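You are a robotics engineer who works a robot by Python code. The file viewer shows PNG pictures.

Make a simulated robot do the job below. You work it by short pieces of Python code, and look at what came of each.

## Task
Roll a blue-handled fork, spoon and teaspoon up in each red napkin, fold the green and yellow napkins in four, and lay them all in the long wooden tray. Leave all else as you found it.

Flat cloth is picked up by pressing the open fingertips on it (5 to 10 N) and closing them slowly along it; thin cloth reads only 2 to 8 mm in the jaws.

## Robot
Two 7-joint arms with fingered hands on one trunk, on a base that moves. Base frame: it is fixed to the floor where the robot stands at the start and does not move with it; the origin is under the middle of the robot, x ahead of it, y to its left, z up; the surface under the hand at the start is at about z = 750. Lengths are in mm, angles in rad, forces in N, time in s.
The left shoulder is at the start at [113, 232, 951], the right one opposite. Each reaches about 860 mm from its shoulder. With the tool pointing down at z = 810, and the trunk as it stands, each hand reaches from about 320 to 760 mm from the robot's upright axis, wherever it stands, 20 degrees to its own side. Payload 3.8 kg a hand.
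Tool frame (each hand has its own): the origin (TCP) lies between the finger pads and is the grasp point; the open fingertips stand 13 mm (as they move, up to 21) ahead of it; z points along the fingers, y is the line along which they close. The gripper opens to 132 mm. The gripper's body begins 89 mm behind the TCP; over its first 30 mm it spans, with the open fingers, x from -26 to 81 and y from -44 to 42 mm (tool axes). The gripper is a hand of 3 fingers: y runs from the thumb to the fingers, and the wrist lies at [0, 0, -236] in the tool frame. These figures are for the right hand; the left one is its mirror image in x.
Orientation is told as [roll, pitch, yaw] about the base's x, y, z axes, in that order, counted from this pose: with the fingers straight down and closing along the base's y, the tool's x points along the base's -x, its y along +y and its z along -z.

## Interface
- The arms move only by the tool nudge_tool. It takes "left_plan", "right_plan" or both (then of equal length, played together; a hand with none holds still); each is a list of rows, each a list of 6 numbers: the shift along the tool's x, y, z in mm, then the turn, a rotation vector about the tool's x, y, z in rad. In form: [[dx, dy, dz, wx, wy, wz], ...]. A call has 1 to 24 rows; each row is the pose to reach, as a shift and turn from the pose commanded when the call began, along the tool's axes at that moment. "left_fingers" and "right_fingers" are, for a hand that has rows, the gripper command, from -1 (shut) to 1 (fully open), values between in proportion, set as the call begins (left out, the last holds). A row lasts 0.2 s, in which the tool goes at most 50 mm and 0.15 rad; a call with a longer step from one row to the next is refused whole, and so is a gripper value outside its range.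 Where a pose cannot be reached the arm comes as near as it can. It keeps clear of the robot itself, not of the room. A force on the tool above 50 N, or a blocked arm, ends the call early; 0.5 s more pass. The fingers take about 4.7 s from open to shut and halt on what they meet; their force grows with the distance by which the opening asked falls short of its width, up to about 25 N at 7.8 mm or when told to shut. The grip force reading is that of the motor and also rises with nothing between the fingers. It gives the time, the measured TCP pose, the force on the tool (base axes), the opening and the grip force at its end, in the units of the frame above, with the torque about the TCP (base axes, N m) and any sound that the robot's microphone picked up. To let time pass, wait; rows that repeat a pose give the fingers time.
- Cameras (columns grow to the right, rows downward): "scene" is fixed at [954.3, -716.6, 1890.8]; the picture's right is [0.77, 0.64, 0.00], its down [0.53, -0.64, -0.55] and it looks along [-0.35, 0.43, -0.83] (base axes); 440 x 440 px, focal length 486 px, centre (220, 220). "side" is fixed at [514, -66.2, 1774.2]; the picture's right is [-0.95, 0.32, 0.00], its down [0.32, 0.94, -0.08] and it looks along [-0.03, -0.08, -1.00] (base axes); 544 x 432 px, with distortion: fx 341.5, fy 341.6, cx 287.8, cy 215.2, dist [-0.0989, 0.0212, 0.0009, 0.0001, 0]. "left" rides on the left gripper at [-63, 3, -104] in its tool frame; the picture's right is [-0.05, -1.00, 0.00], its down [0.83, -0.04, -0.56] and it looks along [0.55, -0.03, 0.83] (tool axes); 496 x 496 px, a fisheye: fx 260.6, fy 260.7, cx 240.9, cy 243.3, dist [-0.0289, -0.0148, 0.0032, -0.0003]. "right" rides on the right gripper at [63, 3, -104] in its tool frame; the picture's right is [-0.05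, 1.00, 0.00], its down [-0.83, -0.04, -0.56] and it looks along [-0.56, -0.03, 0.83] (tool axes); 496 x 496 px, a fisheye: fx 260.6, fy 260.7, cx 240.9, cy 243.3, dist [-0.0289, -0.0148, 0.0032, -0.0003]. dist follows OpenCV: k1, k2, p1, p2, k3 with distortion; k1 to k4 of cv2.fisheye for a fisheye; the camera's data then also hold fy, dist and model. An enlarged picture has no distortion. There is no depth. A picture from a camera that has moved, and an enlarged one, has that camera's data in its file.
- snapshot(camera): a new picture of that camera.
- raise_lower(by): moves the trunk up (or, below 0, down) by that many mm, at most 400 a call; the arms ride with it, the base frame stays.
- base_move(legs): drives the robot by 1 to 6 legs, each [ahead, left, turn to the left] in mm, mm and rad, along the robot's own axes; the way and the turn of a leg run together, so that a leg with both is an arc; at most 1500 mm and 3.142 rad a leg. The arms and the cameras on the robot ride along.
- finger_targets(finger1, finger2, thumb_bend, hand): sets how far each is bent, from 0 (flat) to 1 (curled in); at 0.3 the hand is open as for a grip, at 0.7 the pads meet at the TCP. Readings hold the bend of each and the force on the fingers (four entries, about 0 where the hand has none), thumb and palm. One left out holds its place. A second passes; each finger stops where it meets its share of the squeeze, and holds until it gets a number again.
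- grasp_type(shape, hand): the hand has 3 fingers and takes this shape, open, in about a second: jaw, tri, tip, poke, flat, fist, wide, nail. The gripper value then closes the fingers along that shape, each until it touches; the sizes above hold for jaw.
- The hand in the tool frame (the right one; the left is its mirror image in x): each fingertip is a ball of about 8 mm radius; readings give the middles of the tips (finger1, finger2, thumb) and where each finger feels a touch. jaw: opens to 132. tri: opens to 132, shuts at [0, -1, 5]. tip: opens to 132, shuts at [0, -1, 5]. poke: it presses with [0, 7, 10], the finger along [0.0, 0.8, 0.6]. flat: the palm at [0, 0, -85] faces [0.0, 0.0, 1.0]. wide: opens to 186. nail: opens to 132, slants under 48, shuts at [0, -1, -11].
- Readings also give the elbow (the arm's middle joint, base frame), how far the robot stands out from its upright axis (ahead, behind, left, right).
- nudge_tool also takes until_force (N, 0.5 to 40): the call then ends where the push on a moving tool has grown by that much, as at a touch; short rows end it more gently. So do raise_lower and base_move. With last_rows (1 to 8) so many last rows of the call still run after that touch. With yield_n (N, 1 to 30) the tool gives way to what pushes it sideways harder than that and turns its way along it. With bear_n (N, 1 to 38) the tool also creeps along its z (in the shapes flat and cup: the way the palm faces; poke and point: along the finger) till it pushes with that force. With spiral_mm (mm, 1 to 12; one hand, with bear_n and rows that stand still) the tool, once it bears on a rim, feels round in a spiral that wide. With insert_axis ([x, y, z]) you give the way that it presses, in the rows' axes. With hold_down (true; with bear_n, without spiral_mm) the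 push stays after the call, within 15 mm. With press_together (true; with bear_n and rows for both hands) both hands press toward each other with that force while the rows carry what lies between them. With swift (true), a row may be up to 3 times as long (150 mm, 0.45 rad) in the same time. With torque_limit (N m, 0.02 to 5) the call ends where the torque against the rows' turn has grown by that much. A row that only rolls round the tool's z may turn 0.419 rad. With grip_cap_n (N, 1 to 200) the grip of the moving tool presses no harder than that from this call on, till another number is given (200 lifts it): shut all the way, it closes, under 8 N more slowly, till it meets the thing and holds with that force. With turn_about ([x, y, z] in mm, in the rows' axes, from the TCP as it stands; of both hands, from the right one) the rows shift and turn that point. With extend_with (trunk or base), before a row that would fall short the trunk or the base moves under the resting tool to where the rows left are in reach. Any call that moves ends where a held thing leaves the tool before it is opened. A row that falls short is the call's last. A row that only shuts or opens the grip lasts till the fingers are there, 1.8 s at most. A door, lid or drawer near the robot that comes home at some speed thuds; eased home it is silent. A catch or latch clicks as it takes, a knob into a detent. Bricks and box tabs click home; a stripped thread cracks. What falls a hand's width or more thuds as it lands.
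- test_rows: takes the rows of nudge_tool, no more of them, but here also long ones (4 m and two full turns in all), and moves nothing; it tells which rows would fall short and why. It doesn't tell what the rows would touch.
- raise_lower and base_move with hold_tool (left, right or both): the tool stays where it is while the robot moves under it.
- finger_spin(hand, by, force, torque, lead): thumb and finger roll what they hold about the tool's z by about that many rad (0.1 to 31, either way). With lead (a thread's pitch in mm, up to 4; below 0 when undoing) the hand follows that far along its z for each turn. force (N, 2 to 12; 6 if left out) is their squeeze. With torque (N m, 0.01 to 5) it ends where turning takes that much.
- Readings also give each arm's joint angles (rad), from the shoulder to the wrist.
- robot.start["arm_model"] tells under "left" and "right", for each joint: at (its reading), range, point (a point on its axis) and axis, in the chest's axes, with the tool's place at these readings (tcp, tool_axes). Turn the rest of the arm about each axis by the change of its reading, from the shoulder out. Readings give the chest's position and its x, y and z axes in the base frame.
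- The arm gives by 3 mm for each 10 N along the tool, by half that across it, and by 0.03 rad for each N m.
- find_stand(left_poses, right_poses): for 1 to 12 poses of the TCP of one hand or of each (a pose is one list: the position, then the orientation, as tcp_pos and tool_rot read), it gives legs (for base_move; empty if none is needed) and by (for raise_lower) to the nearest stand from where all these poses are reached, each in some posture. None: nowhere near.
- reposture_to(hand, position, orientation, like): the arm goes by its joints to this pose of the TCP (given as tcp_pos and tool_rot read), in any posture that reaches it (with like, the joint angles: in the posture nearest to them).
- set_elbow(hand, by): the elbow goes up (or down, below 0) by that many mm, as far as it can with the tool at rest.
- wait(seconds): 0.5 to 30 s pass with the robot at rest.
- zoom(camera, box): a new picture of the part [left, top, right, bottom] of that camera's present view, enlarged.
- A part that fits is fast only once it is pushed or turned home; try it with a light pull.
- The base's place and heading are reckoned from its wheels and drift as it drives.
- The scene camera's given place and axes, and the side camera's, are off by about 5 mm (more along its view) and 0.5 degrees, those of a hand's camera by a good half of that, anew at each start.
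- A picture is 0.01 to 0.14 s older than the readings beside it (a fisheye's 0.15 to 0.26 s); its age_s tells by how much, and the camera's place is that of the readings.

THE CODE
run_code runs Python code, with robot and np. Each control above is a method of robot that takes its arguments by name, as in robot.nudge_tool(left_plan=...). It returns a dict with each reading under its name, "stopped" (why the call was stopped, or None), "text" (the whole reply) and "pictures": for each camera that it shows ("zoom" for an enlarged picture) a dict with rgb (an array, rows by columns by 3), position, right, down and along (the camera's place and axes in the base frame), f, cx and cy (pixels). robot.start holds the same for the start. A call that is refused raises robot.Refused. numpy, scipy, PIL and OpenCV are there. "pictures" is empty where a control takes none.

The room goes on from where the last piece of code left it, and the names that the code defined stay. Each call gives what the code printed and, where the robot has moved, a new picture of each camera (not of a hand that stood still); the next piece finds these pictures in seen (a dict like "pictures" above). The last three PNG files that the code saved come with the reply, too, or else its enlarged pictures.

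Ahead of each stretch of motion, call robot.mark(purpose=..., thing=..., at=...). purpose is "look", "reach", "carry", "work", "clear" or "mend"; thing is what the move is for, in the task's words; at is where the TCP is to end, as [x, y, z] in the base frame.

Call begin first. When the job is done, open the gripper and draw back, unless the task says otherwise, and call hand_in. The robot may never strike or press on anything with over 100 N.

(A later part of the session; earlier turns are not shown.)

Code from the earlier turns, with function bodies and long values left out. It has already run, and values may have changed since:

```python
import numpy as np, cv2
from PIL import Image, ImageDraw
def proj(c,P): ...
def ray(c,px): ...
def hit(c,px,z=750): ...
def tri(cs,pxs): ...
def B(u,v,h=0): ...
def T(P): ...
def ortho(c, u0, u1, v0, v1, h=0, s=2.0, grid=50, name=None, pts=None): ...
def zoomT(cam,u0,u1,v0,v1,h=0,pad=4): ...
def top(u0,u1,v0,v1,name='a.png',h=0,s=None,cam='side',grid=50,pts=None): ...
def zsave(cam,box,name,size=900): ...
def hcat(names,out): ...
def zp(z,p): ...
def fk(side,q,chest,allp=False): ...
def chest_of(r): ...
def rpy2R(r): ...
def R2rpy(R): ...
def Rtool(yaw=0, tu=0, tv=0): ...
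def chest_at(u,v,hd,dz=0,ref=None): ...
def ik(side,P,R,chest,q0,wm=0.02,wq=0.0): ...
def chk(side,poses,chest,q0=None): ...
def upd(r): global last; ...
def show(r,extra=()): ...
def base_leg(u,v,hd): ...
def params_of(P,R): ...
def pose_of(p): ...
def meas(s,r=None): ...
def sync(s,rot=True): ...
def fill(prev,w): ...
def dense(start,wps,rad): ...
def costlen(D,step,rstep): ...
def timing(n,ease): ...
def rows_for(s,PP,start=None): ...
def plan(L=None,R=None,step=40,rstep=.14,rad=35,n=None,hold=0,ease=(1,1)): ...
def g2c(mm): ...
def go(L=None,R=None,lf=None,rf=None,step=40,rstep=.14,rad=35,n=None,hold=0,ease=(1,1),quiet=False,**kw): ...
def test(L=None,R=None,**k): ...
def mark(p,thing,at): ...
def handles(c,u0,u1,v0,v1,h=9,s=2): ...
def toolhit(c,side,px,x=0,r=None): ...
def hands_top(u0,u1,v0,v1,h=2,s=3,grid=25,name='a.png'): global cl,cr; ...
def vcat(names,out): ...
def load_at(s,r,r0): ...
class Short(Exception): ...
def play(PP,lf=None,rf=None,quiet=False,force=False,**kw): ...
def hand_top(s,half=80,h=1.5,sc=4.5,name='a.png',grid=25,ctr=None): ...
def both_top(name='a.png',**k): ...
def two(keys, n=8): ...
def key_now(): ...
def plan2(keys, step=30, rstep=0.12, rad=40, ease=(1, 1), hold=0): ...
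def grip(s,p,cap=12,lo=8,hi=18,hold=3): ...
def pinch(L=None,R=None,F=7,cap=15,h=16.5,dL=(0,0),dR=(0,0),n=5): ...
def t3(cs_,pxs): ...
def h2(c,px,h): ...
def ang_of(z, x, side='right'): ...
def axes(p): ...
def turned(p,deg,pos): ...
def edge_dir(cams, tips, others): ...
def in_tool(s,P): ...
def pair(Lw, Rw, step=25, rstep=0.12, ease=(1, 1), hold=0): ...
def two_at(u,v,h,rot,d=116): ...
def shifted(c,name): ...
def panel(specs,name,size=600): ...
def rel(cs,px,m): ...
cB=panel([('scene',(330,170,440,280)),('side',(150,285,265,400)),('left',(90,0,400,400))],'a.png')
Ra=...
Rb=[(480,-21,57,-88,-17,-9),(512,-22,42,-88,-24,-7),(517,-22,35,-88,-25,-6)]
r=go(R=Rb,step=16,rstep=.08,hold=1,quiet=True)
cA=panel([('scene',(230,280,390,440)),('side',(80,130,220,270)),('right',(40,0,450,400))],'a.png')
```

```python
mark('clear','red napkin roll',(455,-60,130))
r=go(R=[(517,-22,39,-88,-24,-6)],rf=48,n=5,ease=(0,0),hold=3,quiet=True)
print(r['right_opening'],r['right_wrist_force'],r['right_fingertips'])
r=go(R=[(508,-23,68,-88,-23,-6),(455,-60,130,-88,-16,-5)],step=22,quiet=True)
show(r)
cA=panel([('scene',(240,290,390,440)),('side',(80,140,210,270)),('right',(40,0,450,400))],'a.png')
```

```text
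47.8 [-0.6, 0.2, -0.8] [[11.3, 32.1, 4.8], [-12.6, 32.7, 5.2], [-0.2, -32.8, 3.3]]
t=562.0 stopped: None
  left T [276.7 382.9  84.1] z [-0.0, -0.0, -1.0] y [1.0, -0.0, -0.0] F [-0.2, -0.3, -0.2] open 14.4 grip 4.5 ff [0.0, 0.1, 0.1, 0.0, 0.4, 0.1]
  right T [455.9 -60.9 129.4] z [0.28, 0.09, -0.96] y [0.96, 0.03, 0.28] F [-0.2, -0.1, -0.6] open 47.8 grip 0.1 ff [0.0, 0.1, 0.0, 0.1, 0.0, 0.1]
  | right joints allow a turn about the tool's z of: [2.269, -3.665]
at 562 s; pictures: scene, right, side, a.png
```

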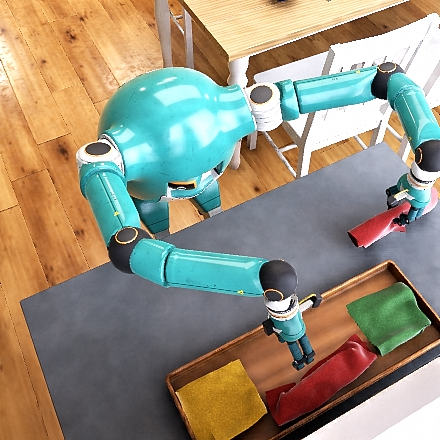

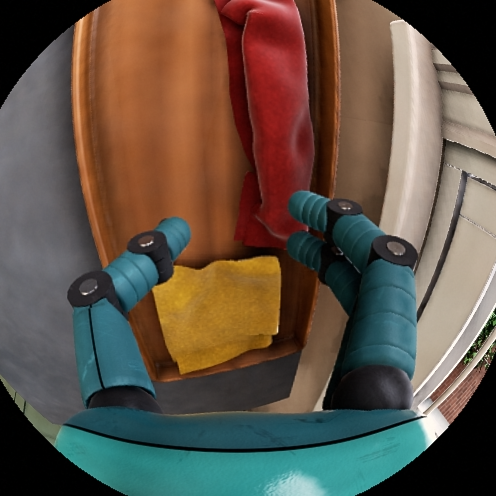

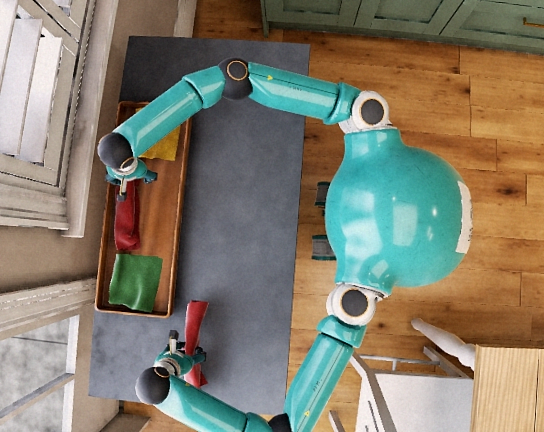

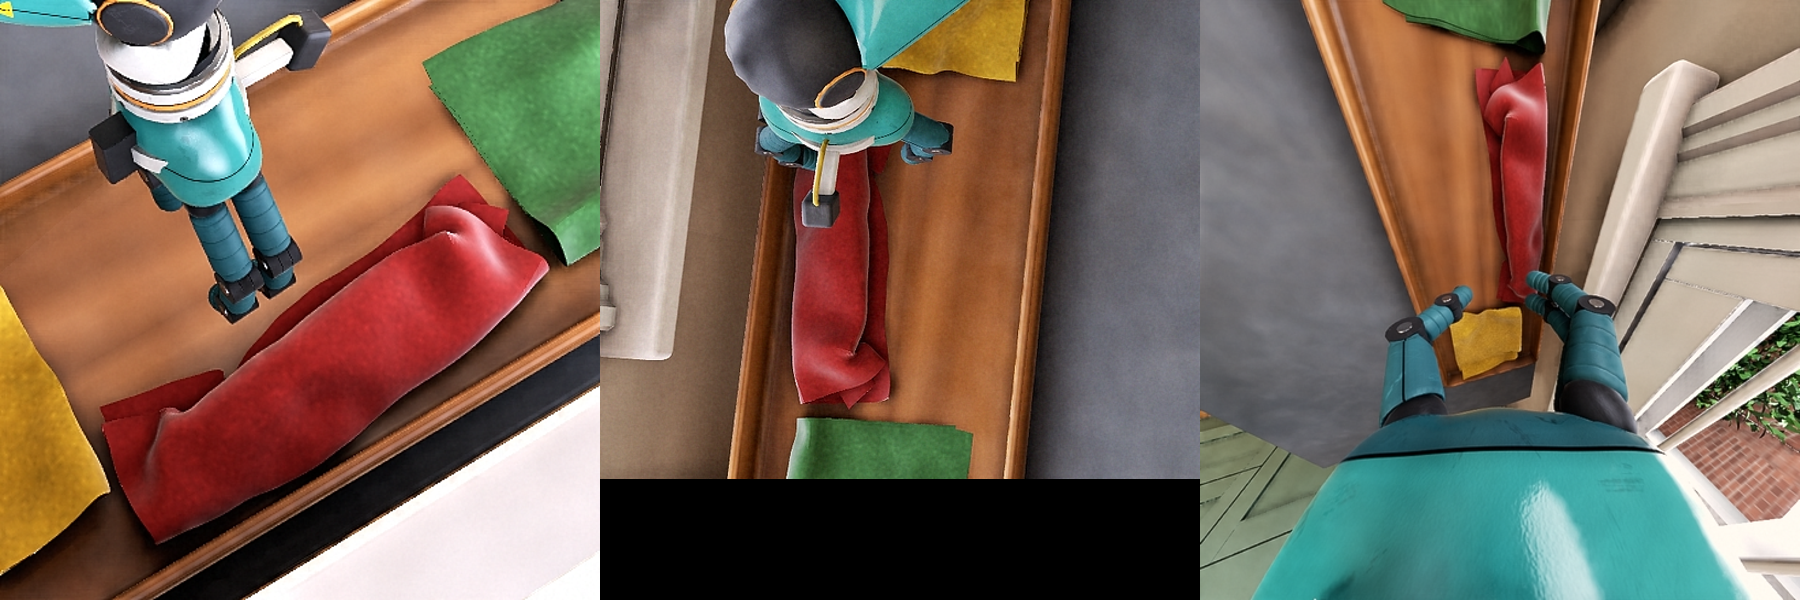

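```python
La=[(277,345,104,-90,0,0),(282,170,111,-90,0,0),(295,30,110,-90,0,0),(335,-20,106,-90,-1,0),(392,-21,98,-90,-3,0),(418,-21,78,-90,-4,0)]
Rr=[(380,-190,150,-80,-8,0),(290,-340,150,-65,0,0)]
PP=plan(L=La,step=26,rstep=.08,rad=40);N=len(PP['left'])
Q=plan(R=Rr,step=36)['right'];print(N,len(Q))
PP['right']=np.vstack([Q]+[Q[-1:]]*(N-len(Q)))
test(L=La+[(436,-21,50,-90,-6,0),(442,-21,35,-90,-6,0)])
mark('carry','red napkin roll',(442,-21,35))
r=play(PP,quiet=True)
show(r);print(r['left_fingertips'],r['left_touch'])
cA=panel([('scene',(220,270,380,430)),('side',(90,140,230,280)),('left',(40,0,450,400))],'a.png')
```

```text
21 11
N 16 left hand would fall short: row 13, 14, 15, 16 (row 13: the arm would meet the other arm; short by 36.0 mm and 0.017 rad; the last pose is in reach with the trunk moved by 50.0 mm; with extend_with the robot looks for a place from which the rows are in reach)
left fingertips at the last pose, as now bent (base frame): [[866.0, -324.0, 779.0], [873.0, -301.0, 779.0], [839.0, -299.0, 777.0]]
t=566.7 stopped: None
  left T [417.8 -21.5  76.9] z [0.07, -0.0, -1.0] y [1.0, -0.0, 0.07] F [-0.2, -0.3, -0.1] open 14.6 grip 7.2 ff [0.0, 0.0, 0.0, 0.1, 0.4, 0.0]
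  right T [ 290.1 -340.8  148.5] z [-0.0, 0.0, -1.0] y [0.91, 0.42, -0.0] F [-0.1, -0.2, -0.5] open 47.8 grip 0.0 ff [0.0, 0.0, 0.0, 0.0, 0.0, 0.0]
  | left joints allow a turn about the tool's z of: [0.698, -5.236]
  | right joints allow a turn about the tool's z of: [2.793, -3.316]
[[-12.3, 4.3, 5.0], [12.3, 2.5, 5.2], [-0.1, -27.8, 3.8]] [None, None, [1.2, -21.9, 9.2]]
at 567 s; pictures: scene, right, left, side, a.png
```

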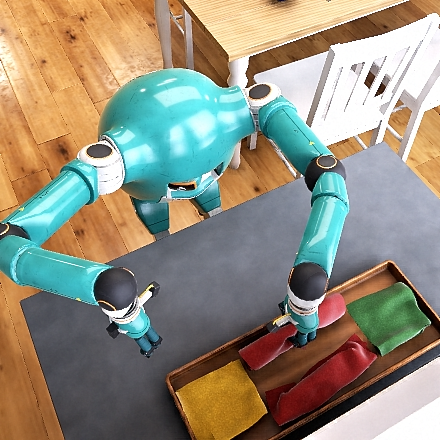

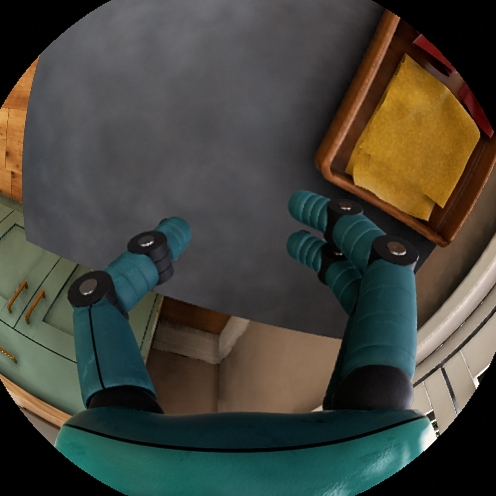

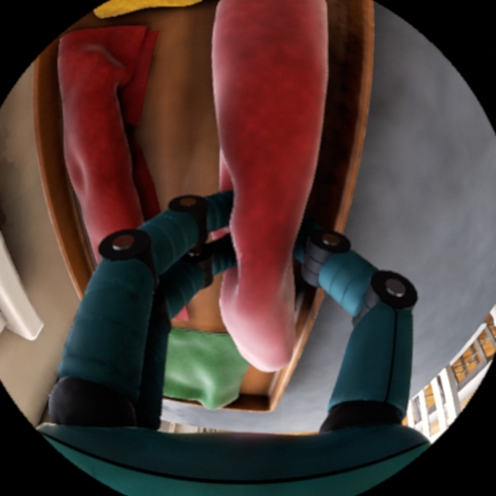

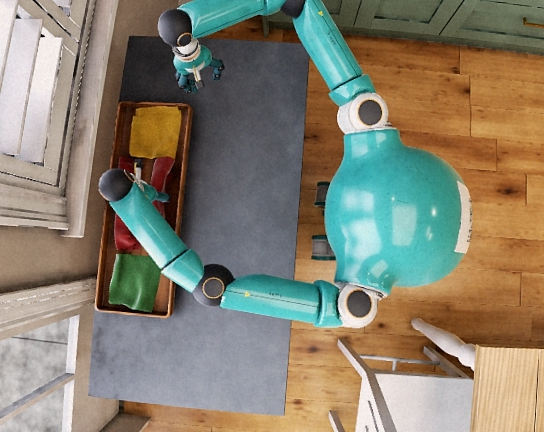

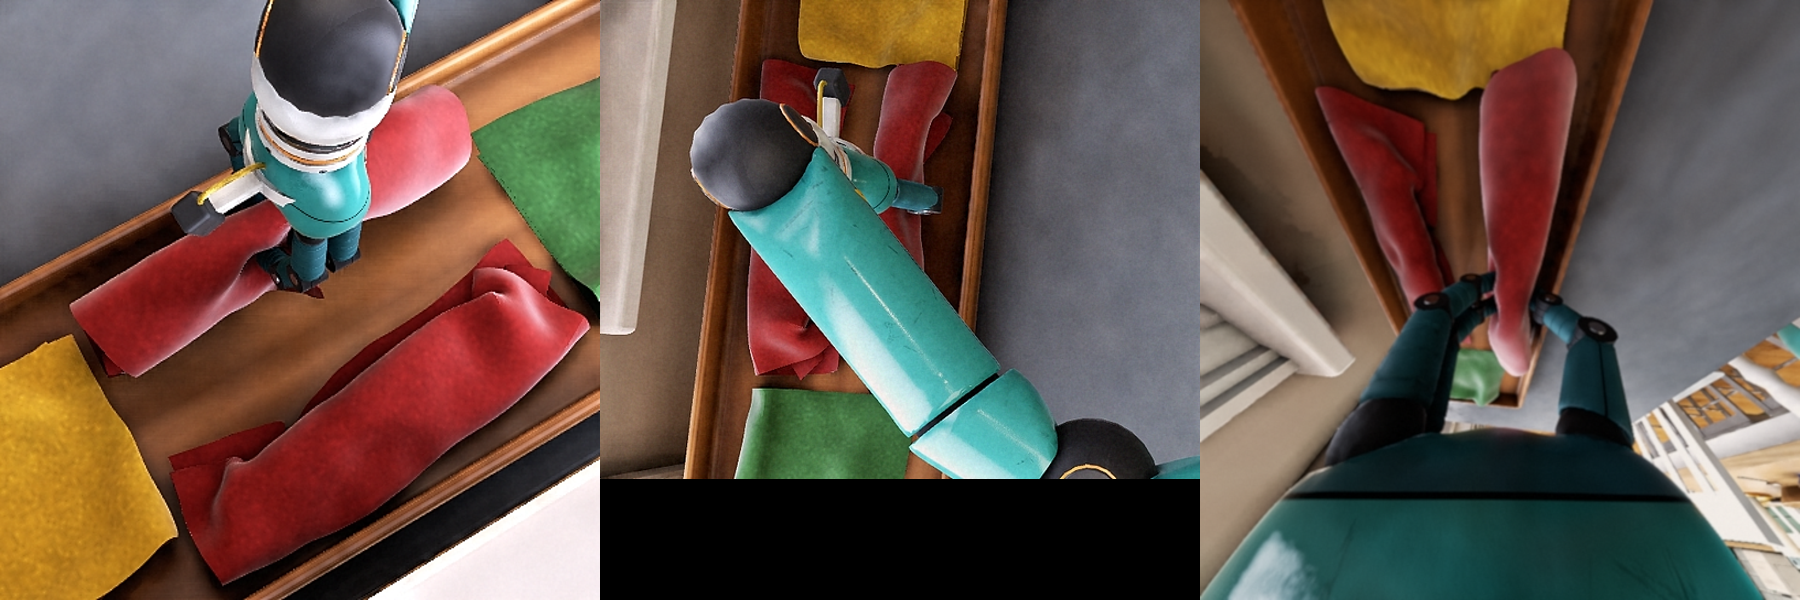

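```python
r=go(L=[(436,-22,58,-90,-6,0),(448,-23,43,-90,-8,0),(451,-23,34,-90,-8,0)],step=12,rstep=.08,hold=1,quiet=True)
show(r);print(r['left_fingertips'],r['left_touch'])
cA=panel([('scene',(220,280,380,440)),('side',(90,140,230,280)),('left',(40,0,450,400))],'a.png')
```

```text
t=569.1 stopped: None
  left T [450.6 -23.2  34.6] z [0.14, -0.0, -0.99] y [0.99, -0.0, 0.14] F [-1.2, 0.0, 3.5] open 16.8 grip 6.0 ff [0.1, 0.0, 0.0, 0.0, 0.8, 0.1]
  right T [ 289.9 -340.8  148.6] z [-0.0, 0.0, -1.0] y [0.91, 0.42, -0.0] F [-0.1, 0.2, -0.5] open 47.8 grip 0.1 ff [0.0, 0.0, 0.0, 0.0, 0.0, 0.0]
  | left joints allow a turn about the tool's z of: [0.524, -5.236]
[[-11.9, 2.3, 5.0], [11.8, 2.0, 3.4], [-0.2, -30.4, 4.4]] [None, None, [1.5, -22.3, 6.8]]
at 570 s; pictures: scene, left, side, a.png
```

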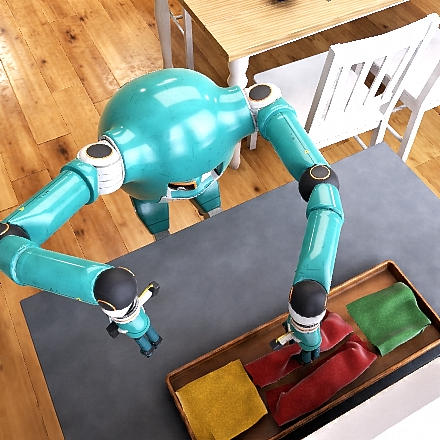

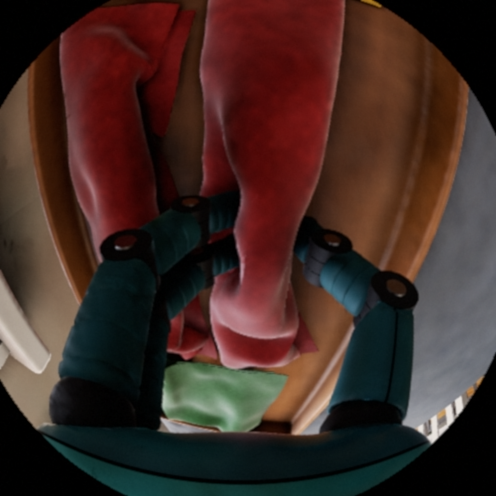

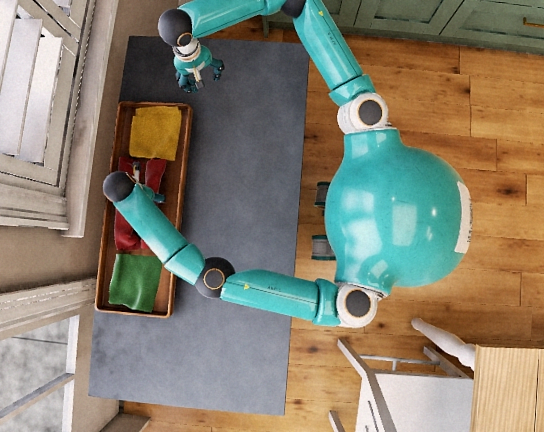

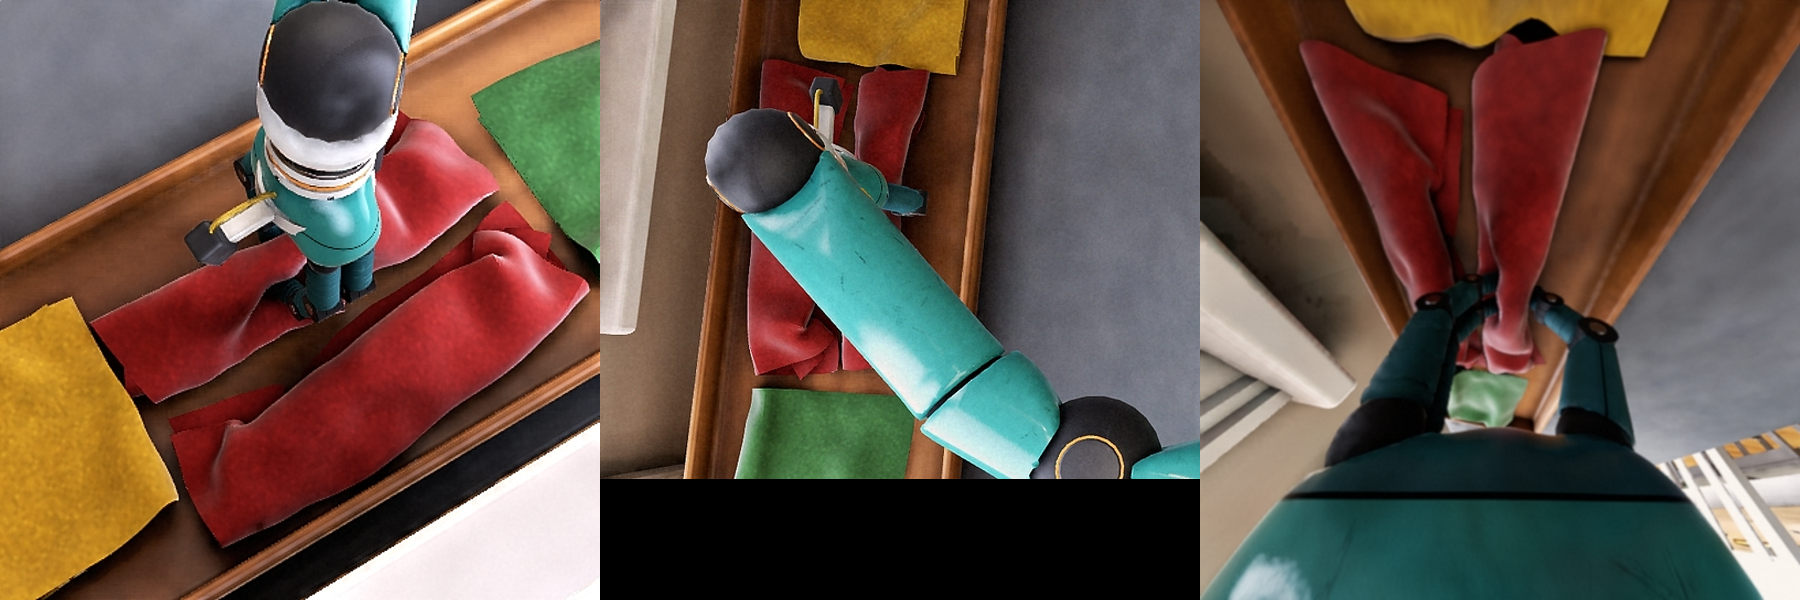

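```python
r=go(L=[(450,-17,37.5,-90,-8,0)],step=5,quiet=True)
mark('clear','red napkin roll',(290,260,160))
r=go(L=[(442,-17,39,-90,-7,0)],lf=52,n=6,ease=(0,0),hold=3,quiet=True)
print(r['left_opening'],r['left_wrist_force'],r['left_fingertips'])
r=go(L=[(439,-16,72,-90,-7,0),(415,10,125,-88,-6,0)],step=22,quiet=True)
show(r)
cA=panel([('scene',(220,280,380,440)),('side',(90,140,230,280)),('left',(40,0,450,400))],'a.png')
```

```text
51.6 [-0.2, -0.2, 0.8] [[-12.2, 33.7, 4.6], [12.1, 33.9, 5.5], [-0.4, -35.0, 4.8]]
t=574.4 stopped: None
  left T [414.5   9.9 124.1] z [0.11, 0.0, -0.99] y [0.99, 0.04, 0.11] F [0.0, -0.3, 0.8] open 51.6 grip 0.1 ff [0.1, 0.0, 0.1, 0.0, 0.1, 0.0]
  right T [ 290.  -340.7  148.6] z [-0.0, 0.0, -1.0] y [0.91, 0.42, -0.0] F [-0.2, 0.1, -0.4] open 47.8 grip 0.0 ff [0.0, 0.0, 0.0, 0.1, 0.0, 0.0]
  | left joints allow a turn about the tool's z of: [0.698, -5.236]
at 574 s; pictures: scene, left, side, a.png
```

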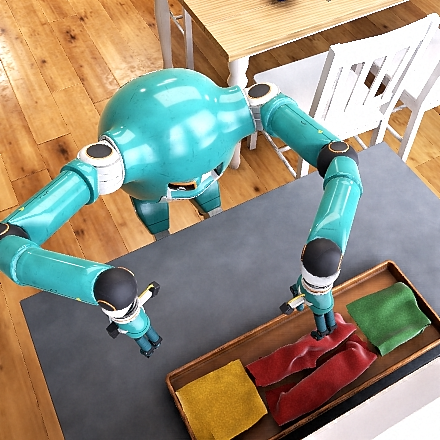

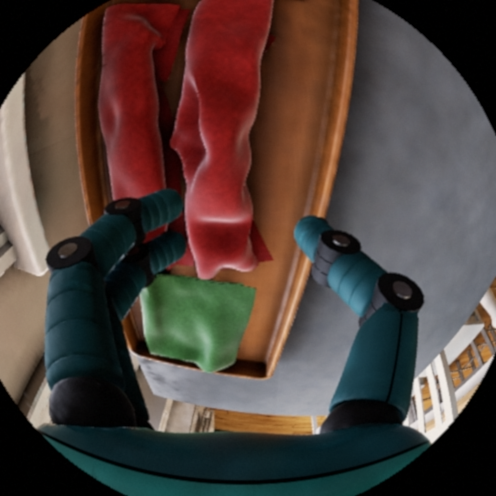

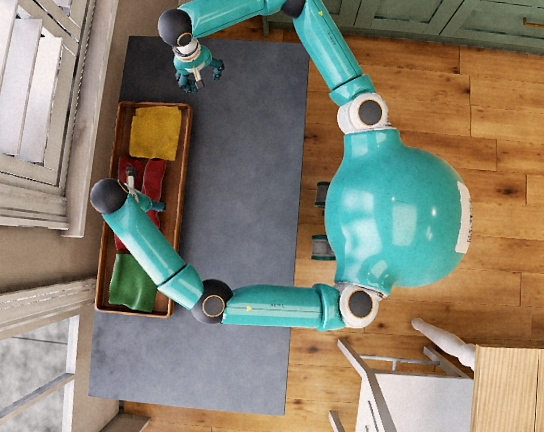

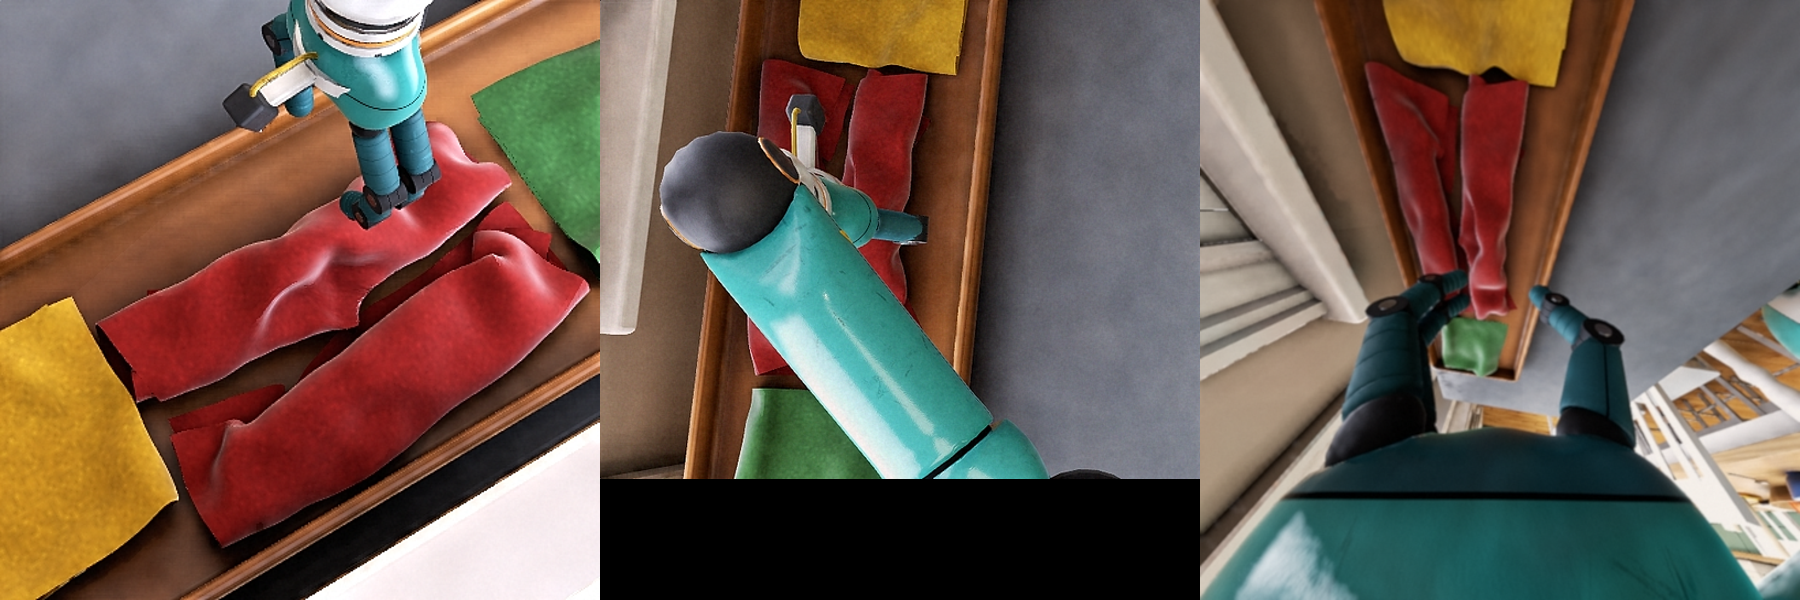

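```python
mark('clear','long wooden tray',(225,230,165))
r=go(L=[(320,120,160,-75,-2,0),(225,230,165,-55,0,0)],R=[(225,-330,165,-55,0,0)],lf=90,rf=90,quiet=True)
show(r)
ortho(shifted(zoomT('side',330,610,-345,345,12),'side'),330,610,-345,345,12,2,100,'a.png')
zsave('side',(95,140,195,265),'b.png',1200)
zsave('scene',(235,295,395,440),'c.png',1200)
```

```text
t=576.6 stopped: None
  left T [224.1 230.  163.9] z [0.0, 0.0, -1.0] y [0.82, 0.57, 0.0] F [0.0, -0.2, 0.8] open 87.6 grip 0.0 ff [0.1, 0.0, 0.0, 0.0, 0.0, 0.0]
  right T [ 225.3 -330.5  163.8] z [0.0, 0.0, -1.0] y [0.82, 0.57, 0.0] F [-0.7, -0.3, -0.4] open 88.8 grip 0.1 ff [0.0, 0.0, 0.0, 0.1, 0.1, 0.0]
  | left joints allow a turn about the tool's z of: [1.396, -4.538]
  | right joints allow a turn about the tool's z of: [2.793, -3.316]
at 577 s; pictures: scene, right, left, side, a.png, b.png, c.png
```

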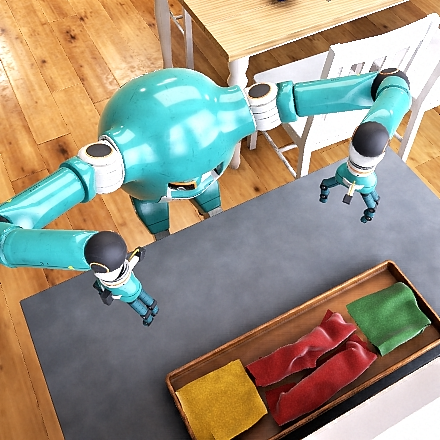

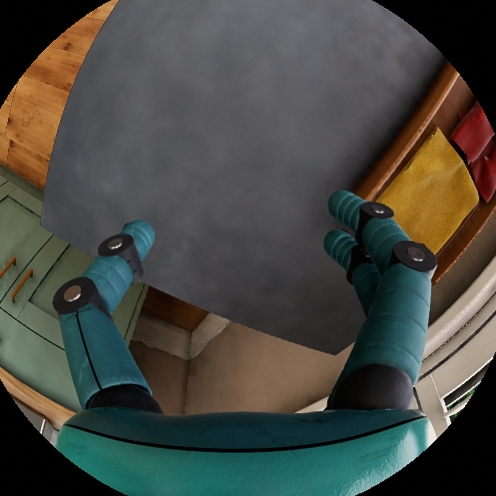

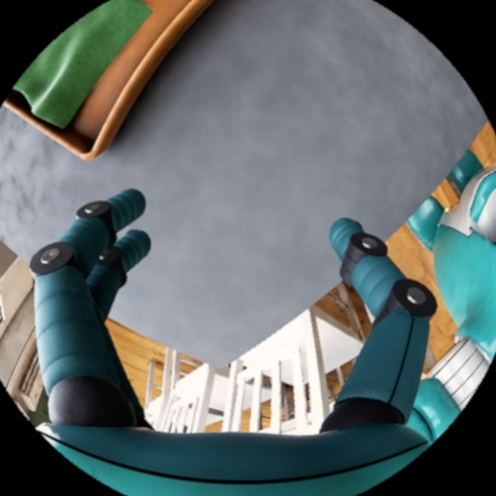

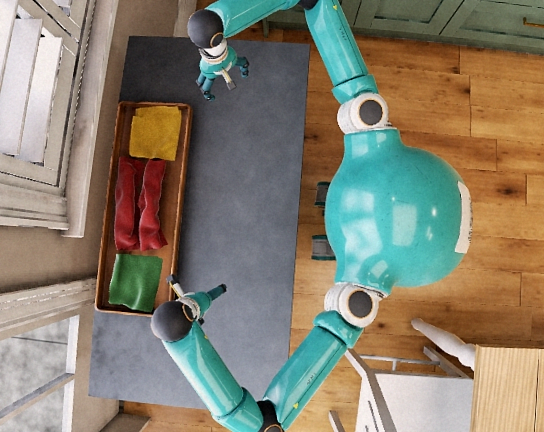

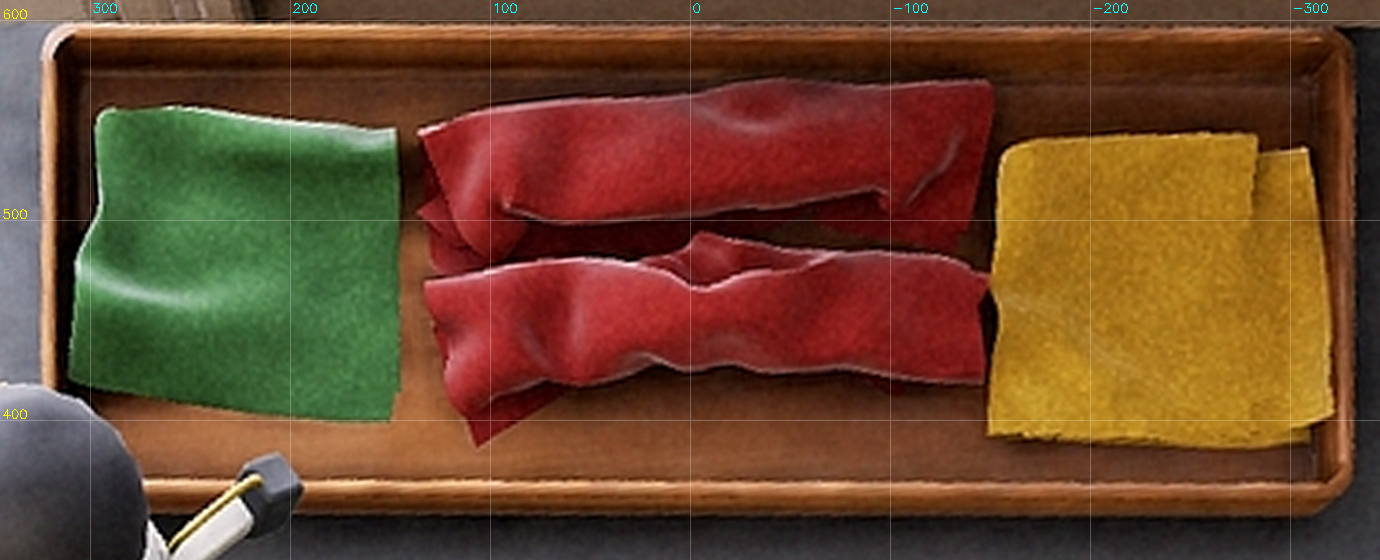

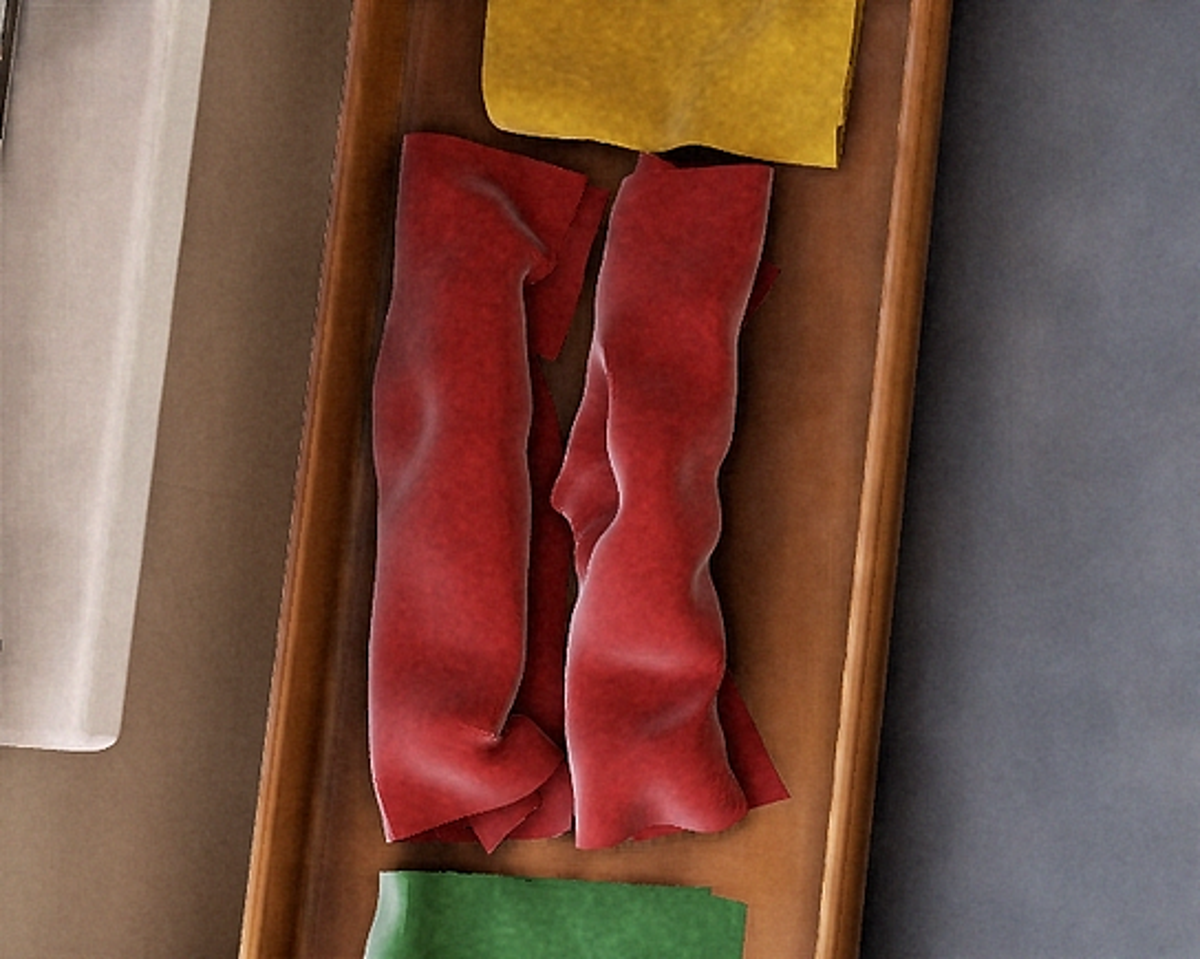

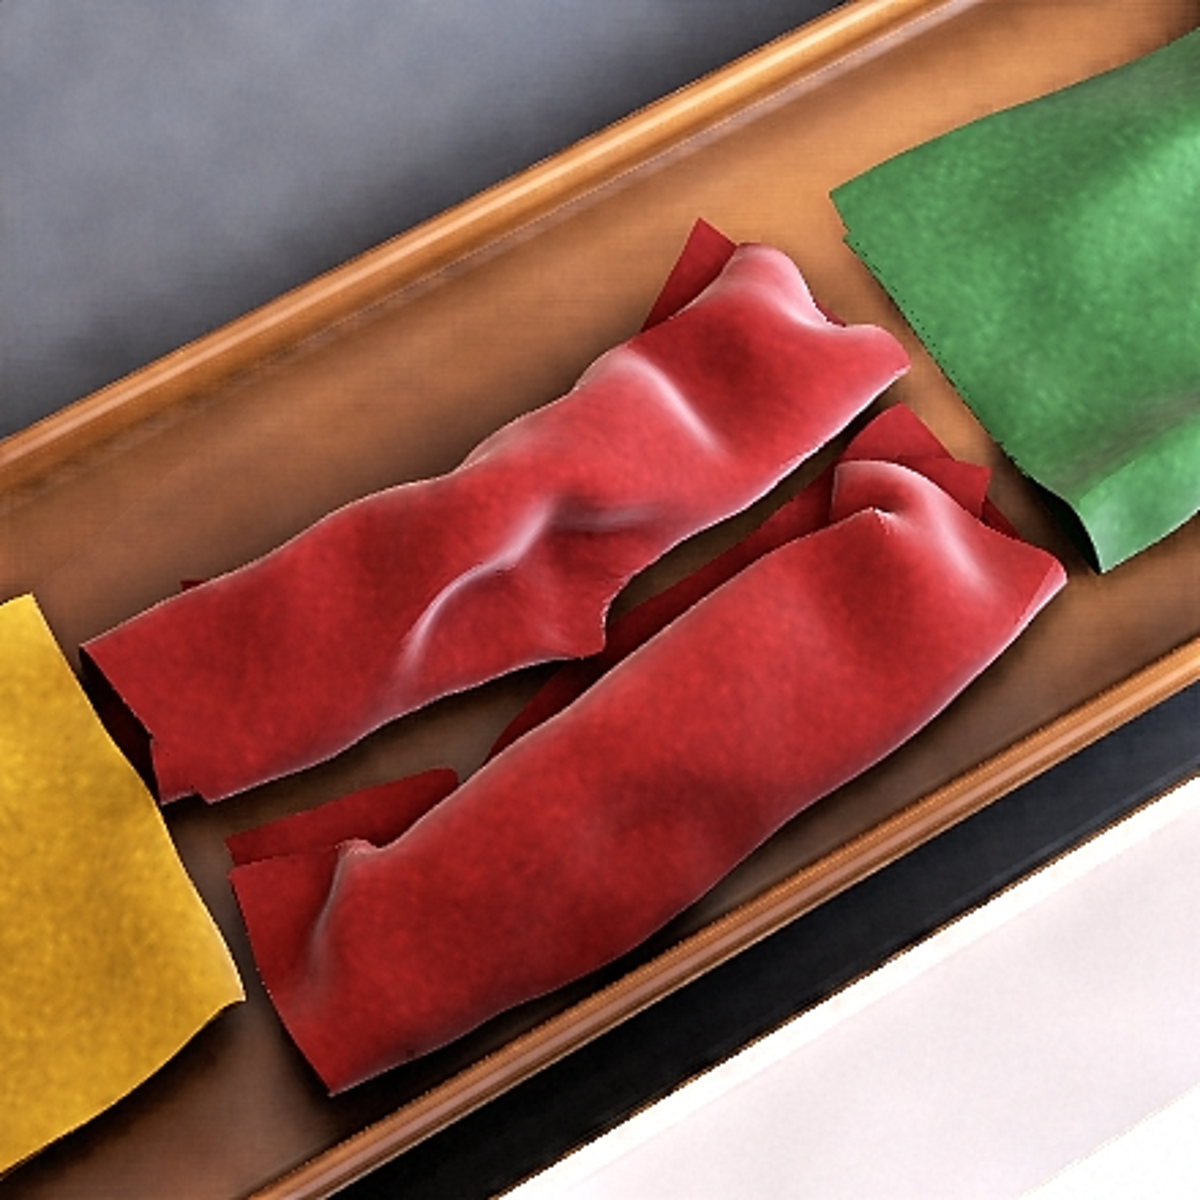

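```python
ims=[]
for cam,k in (('scene',2),('side',1.62)):
    a=robot.start['pictures'][cam]['rgb'];b=robot.snapshot(camera=cam)['pictures'][cam]['rgb']
    im=Image.fromarray(np.hstack([a,b]));ims.append(im.resize((int(im.width*k),int(im.height*k)),Image.BICUBIC))
ims[0].save('a.png');ims[1].save('b.png')
```

```text
at 577 s; pictures: a.png, b.png
```

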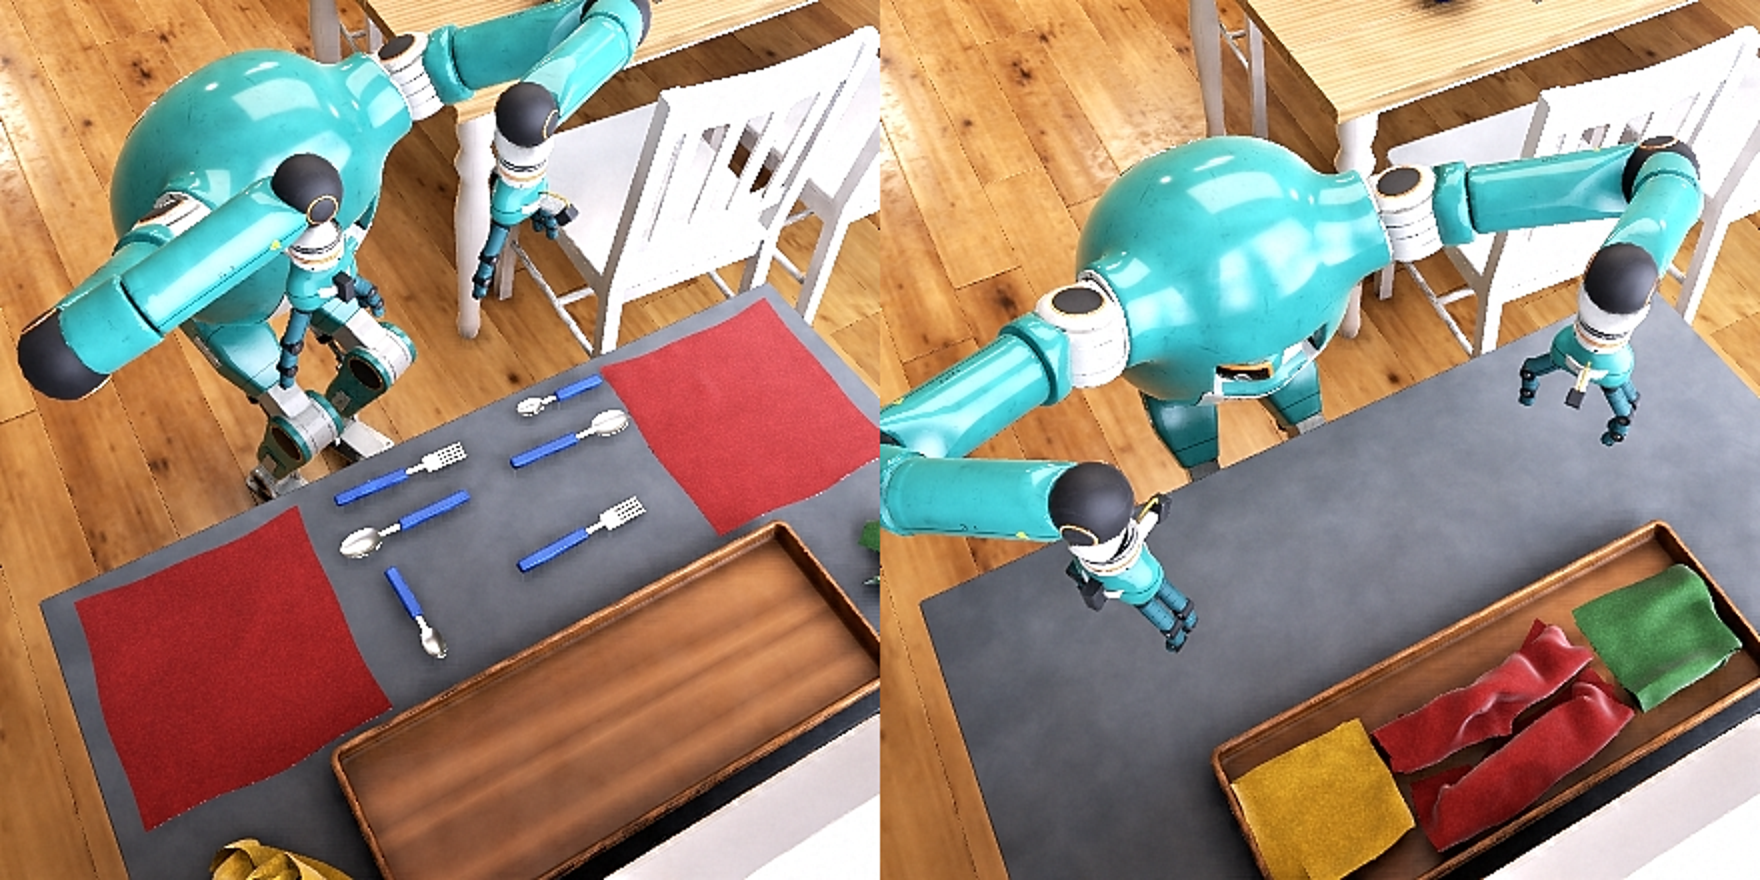

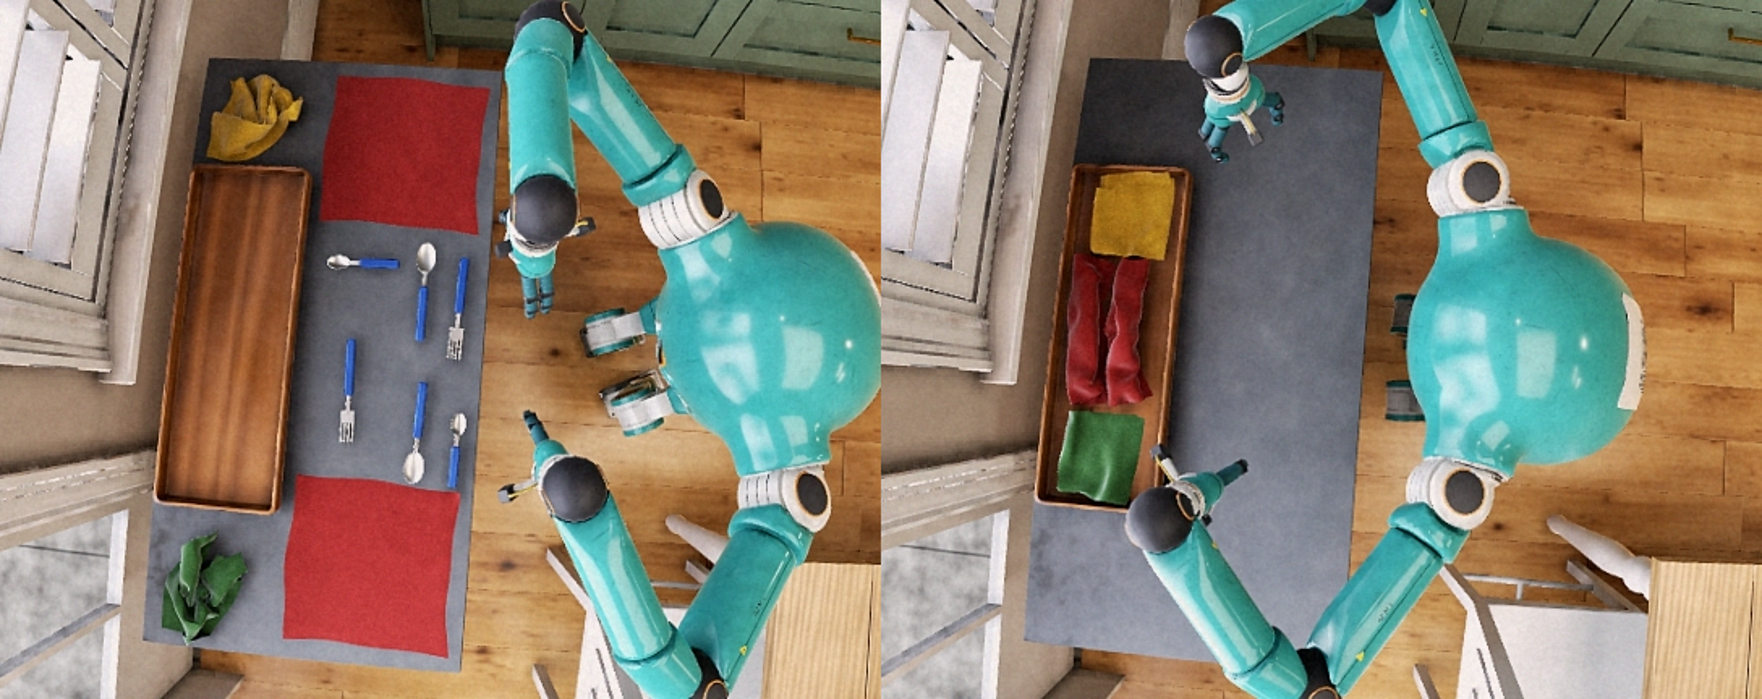

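Request:
hand_in()

```text
Handed in.
```

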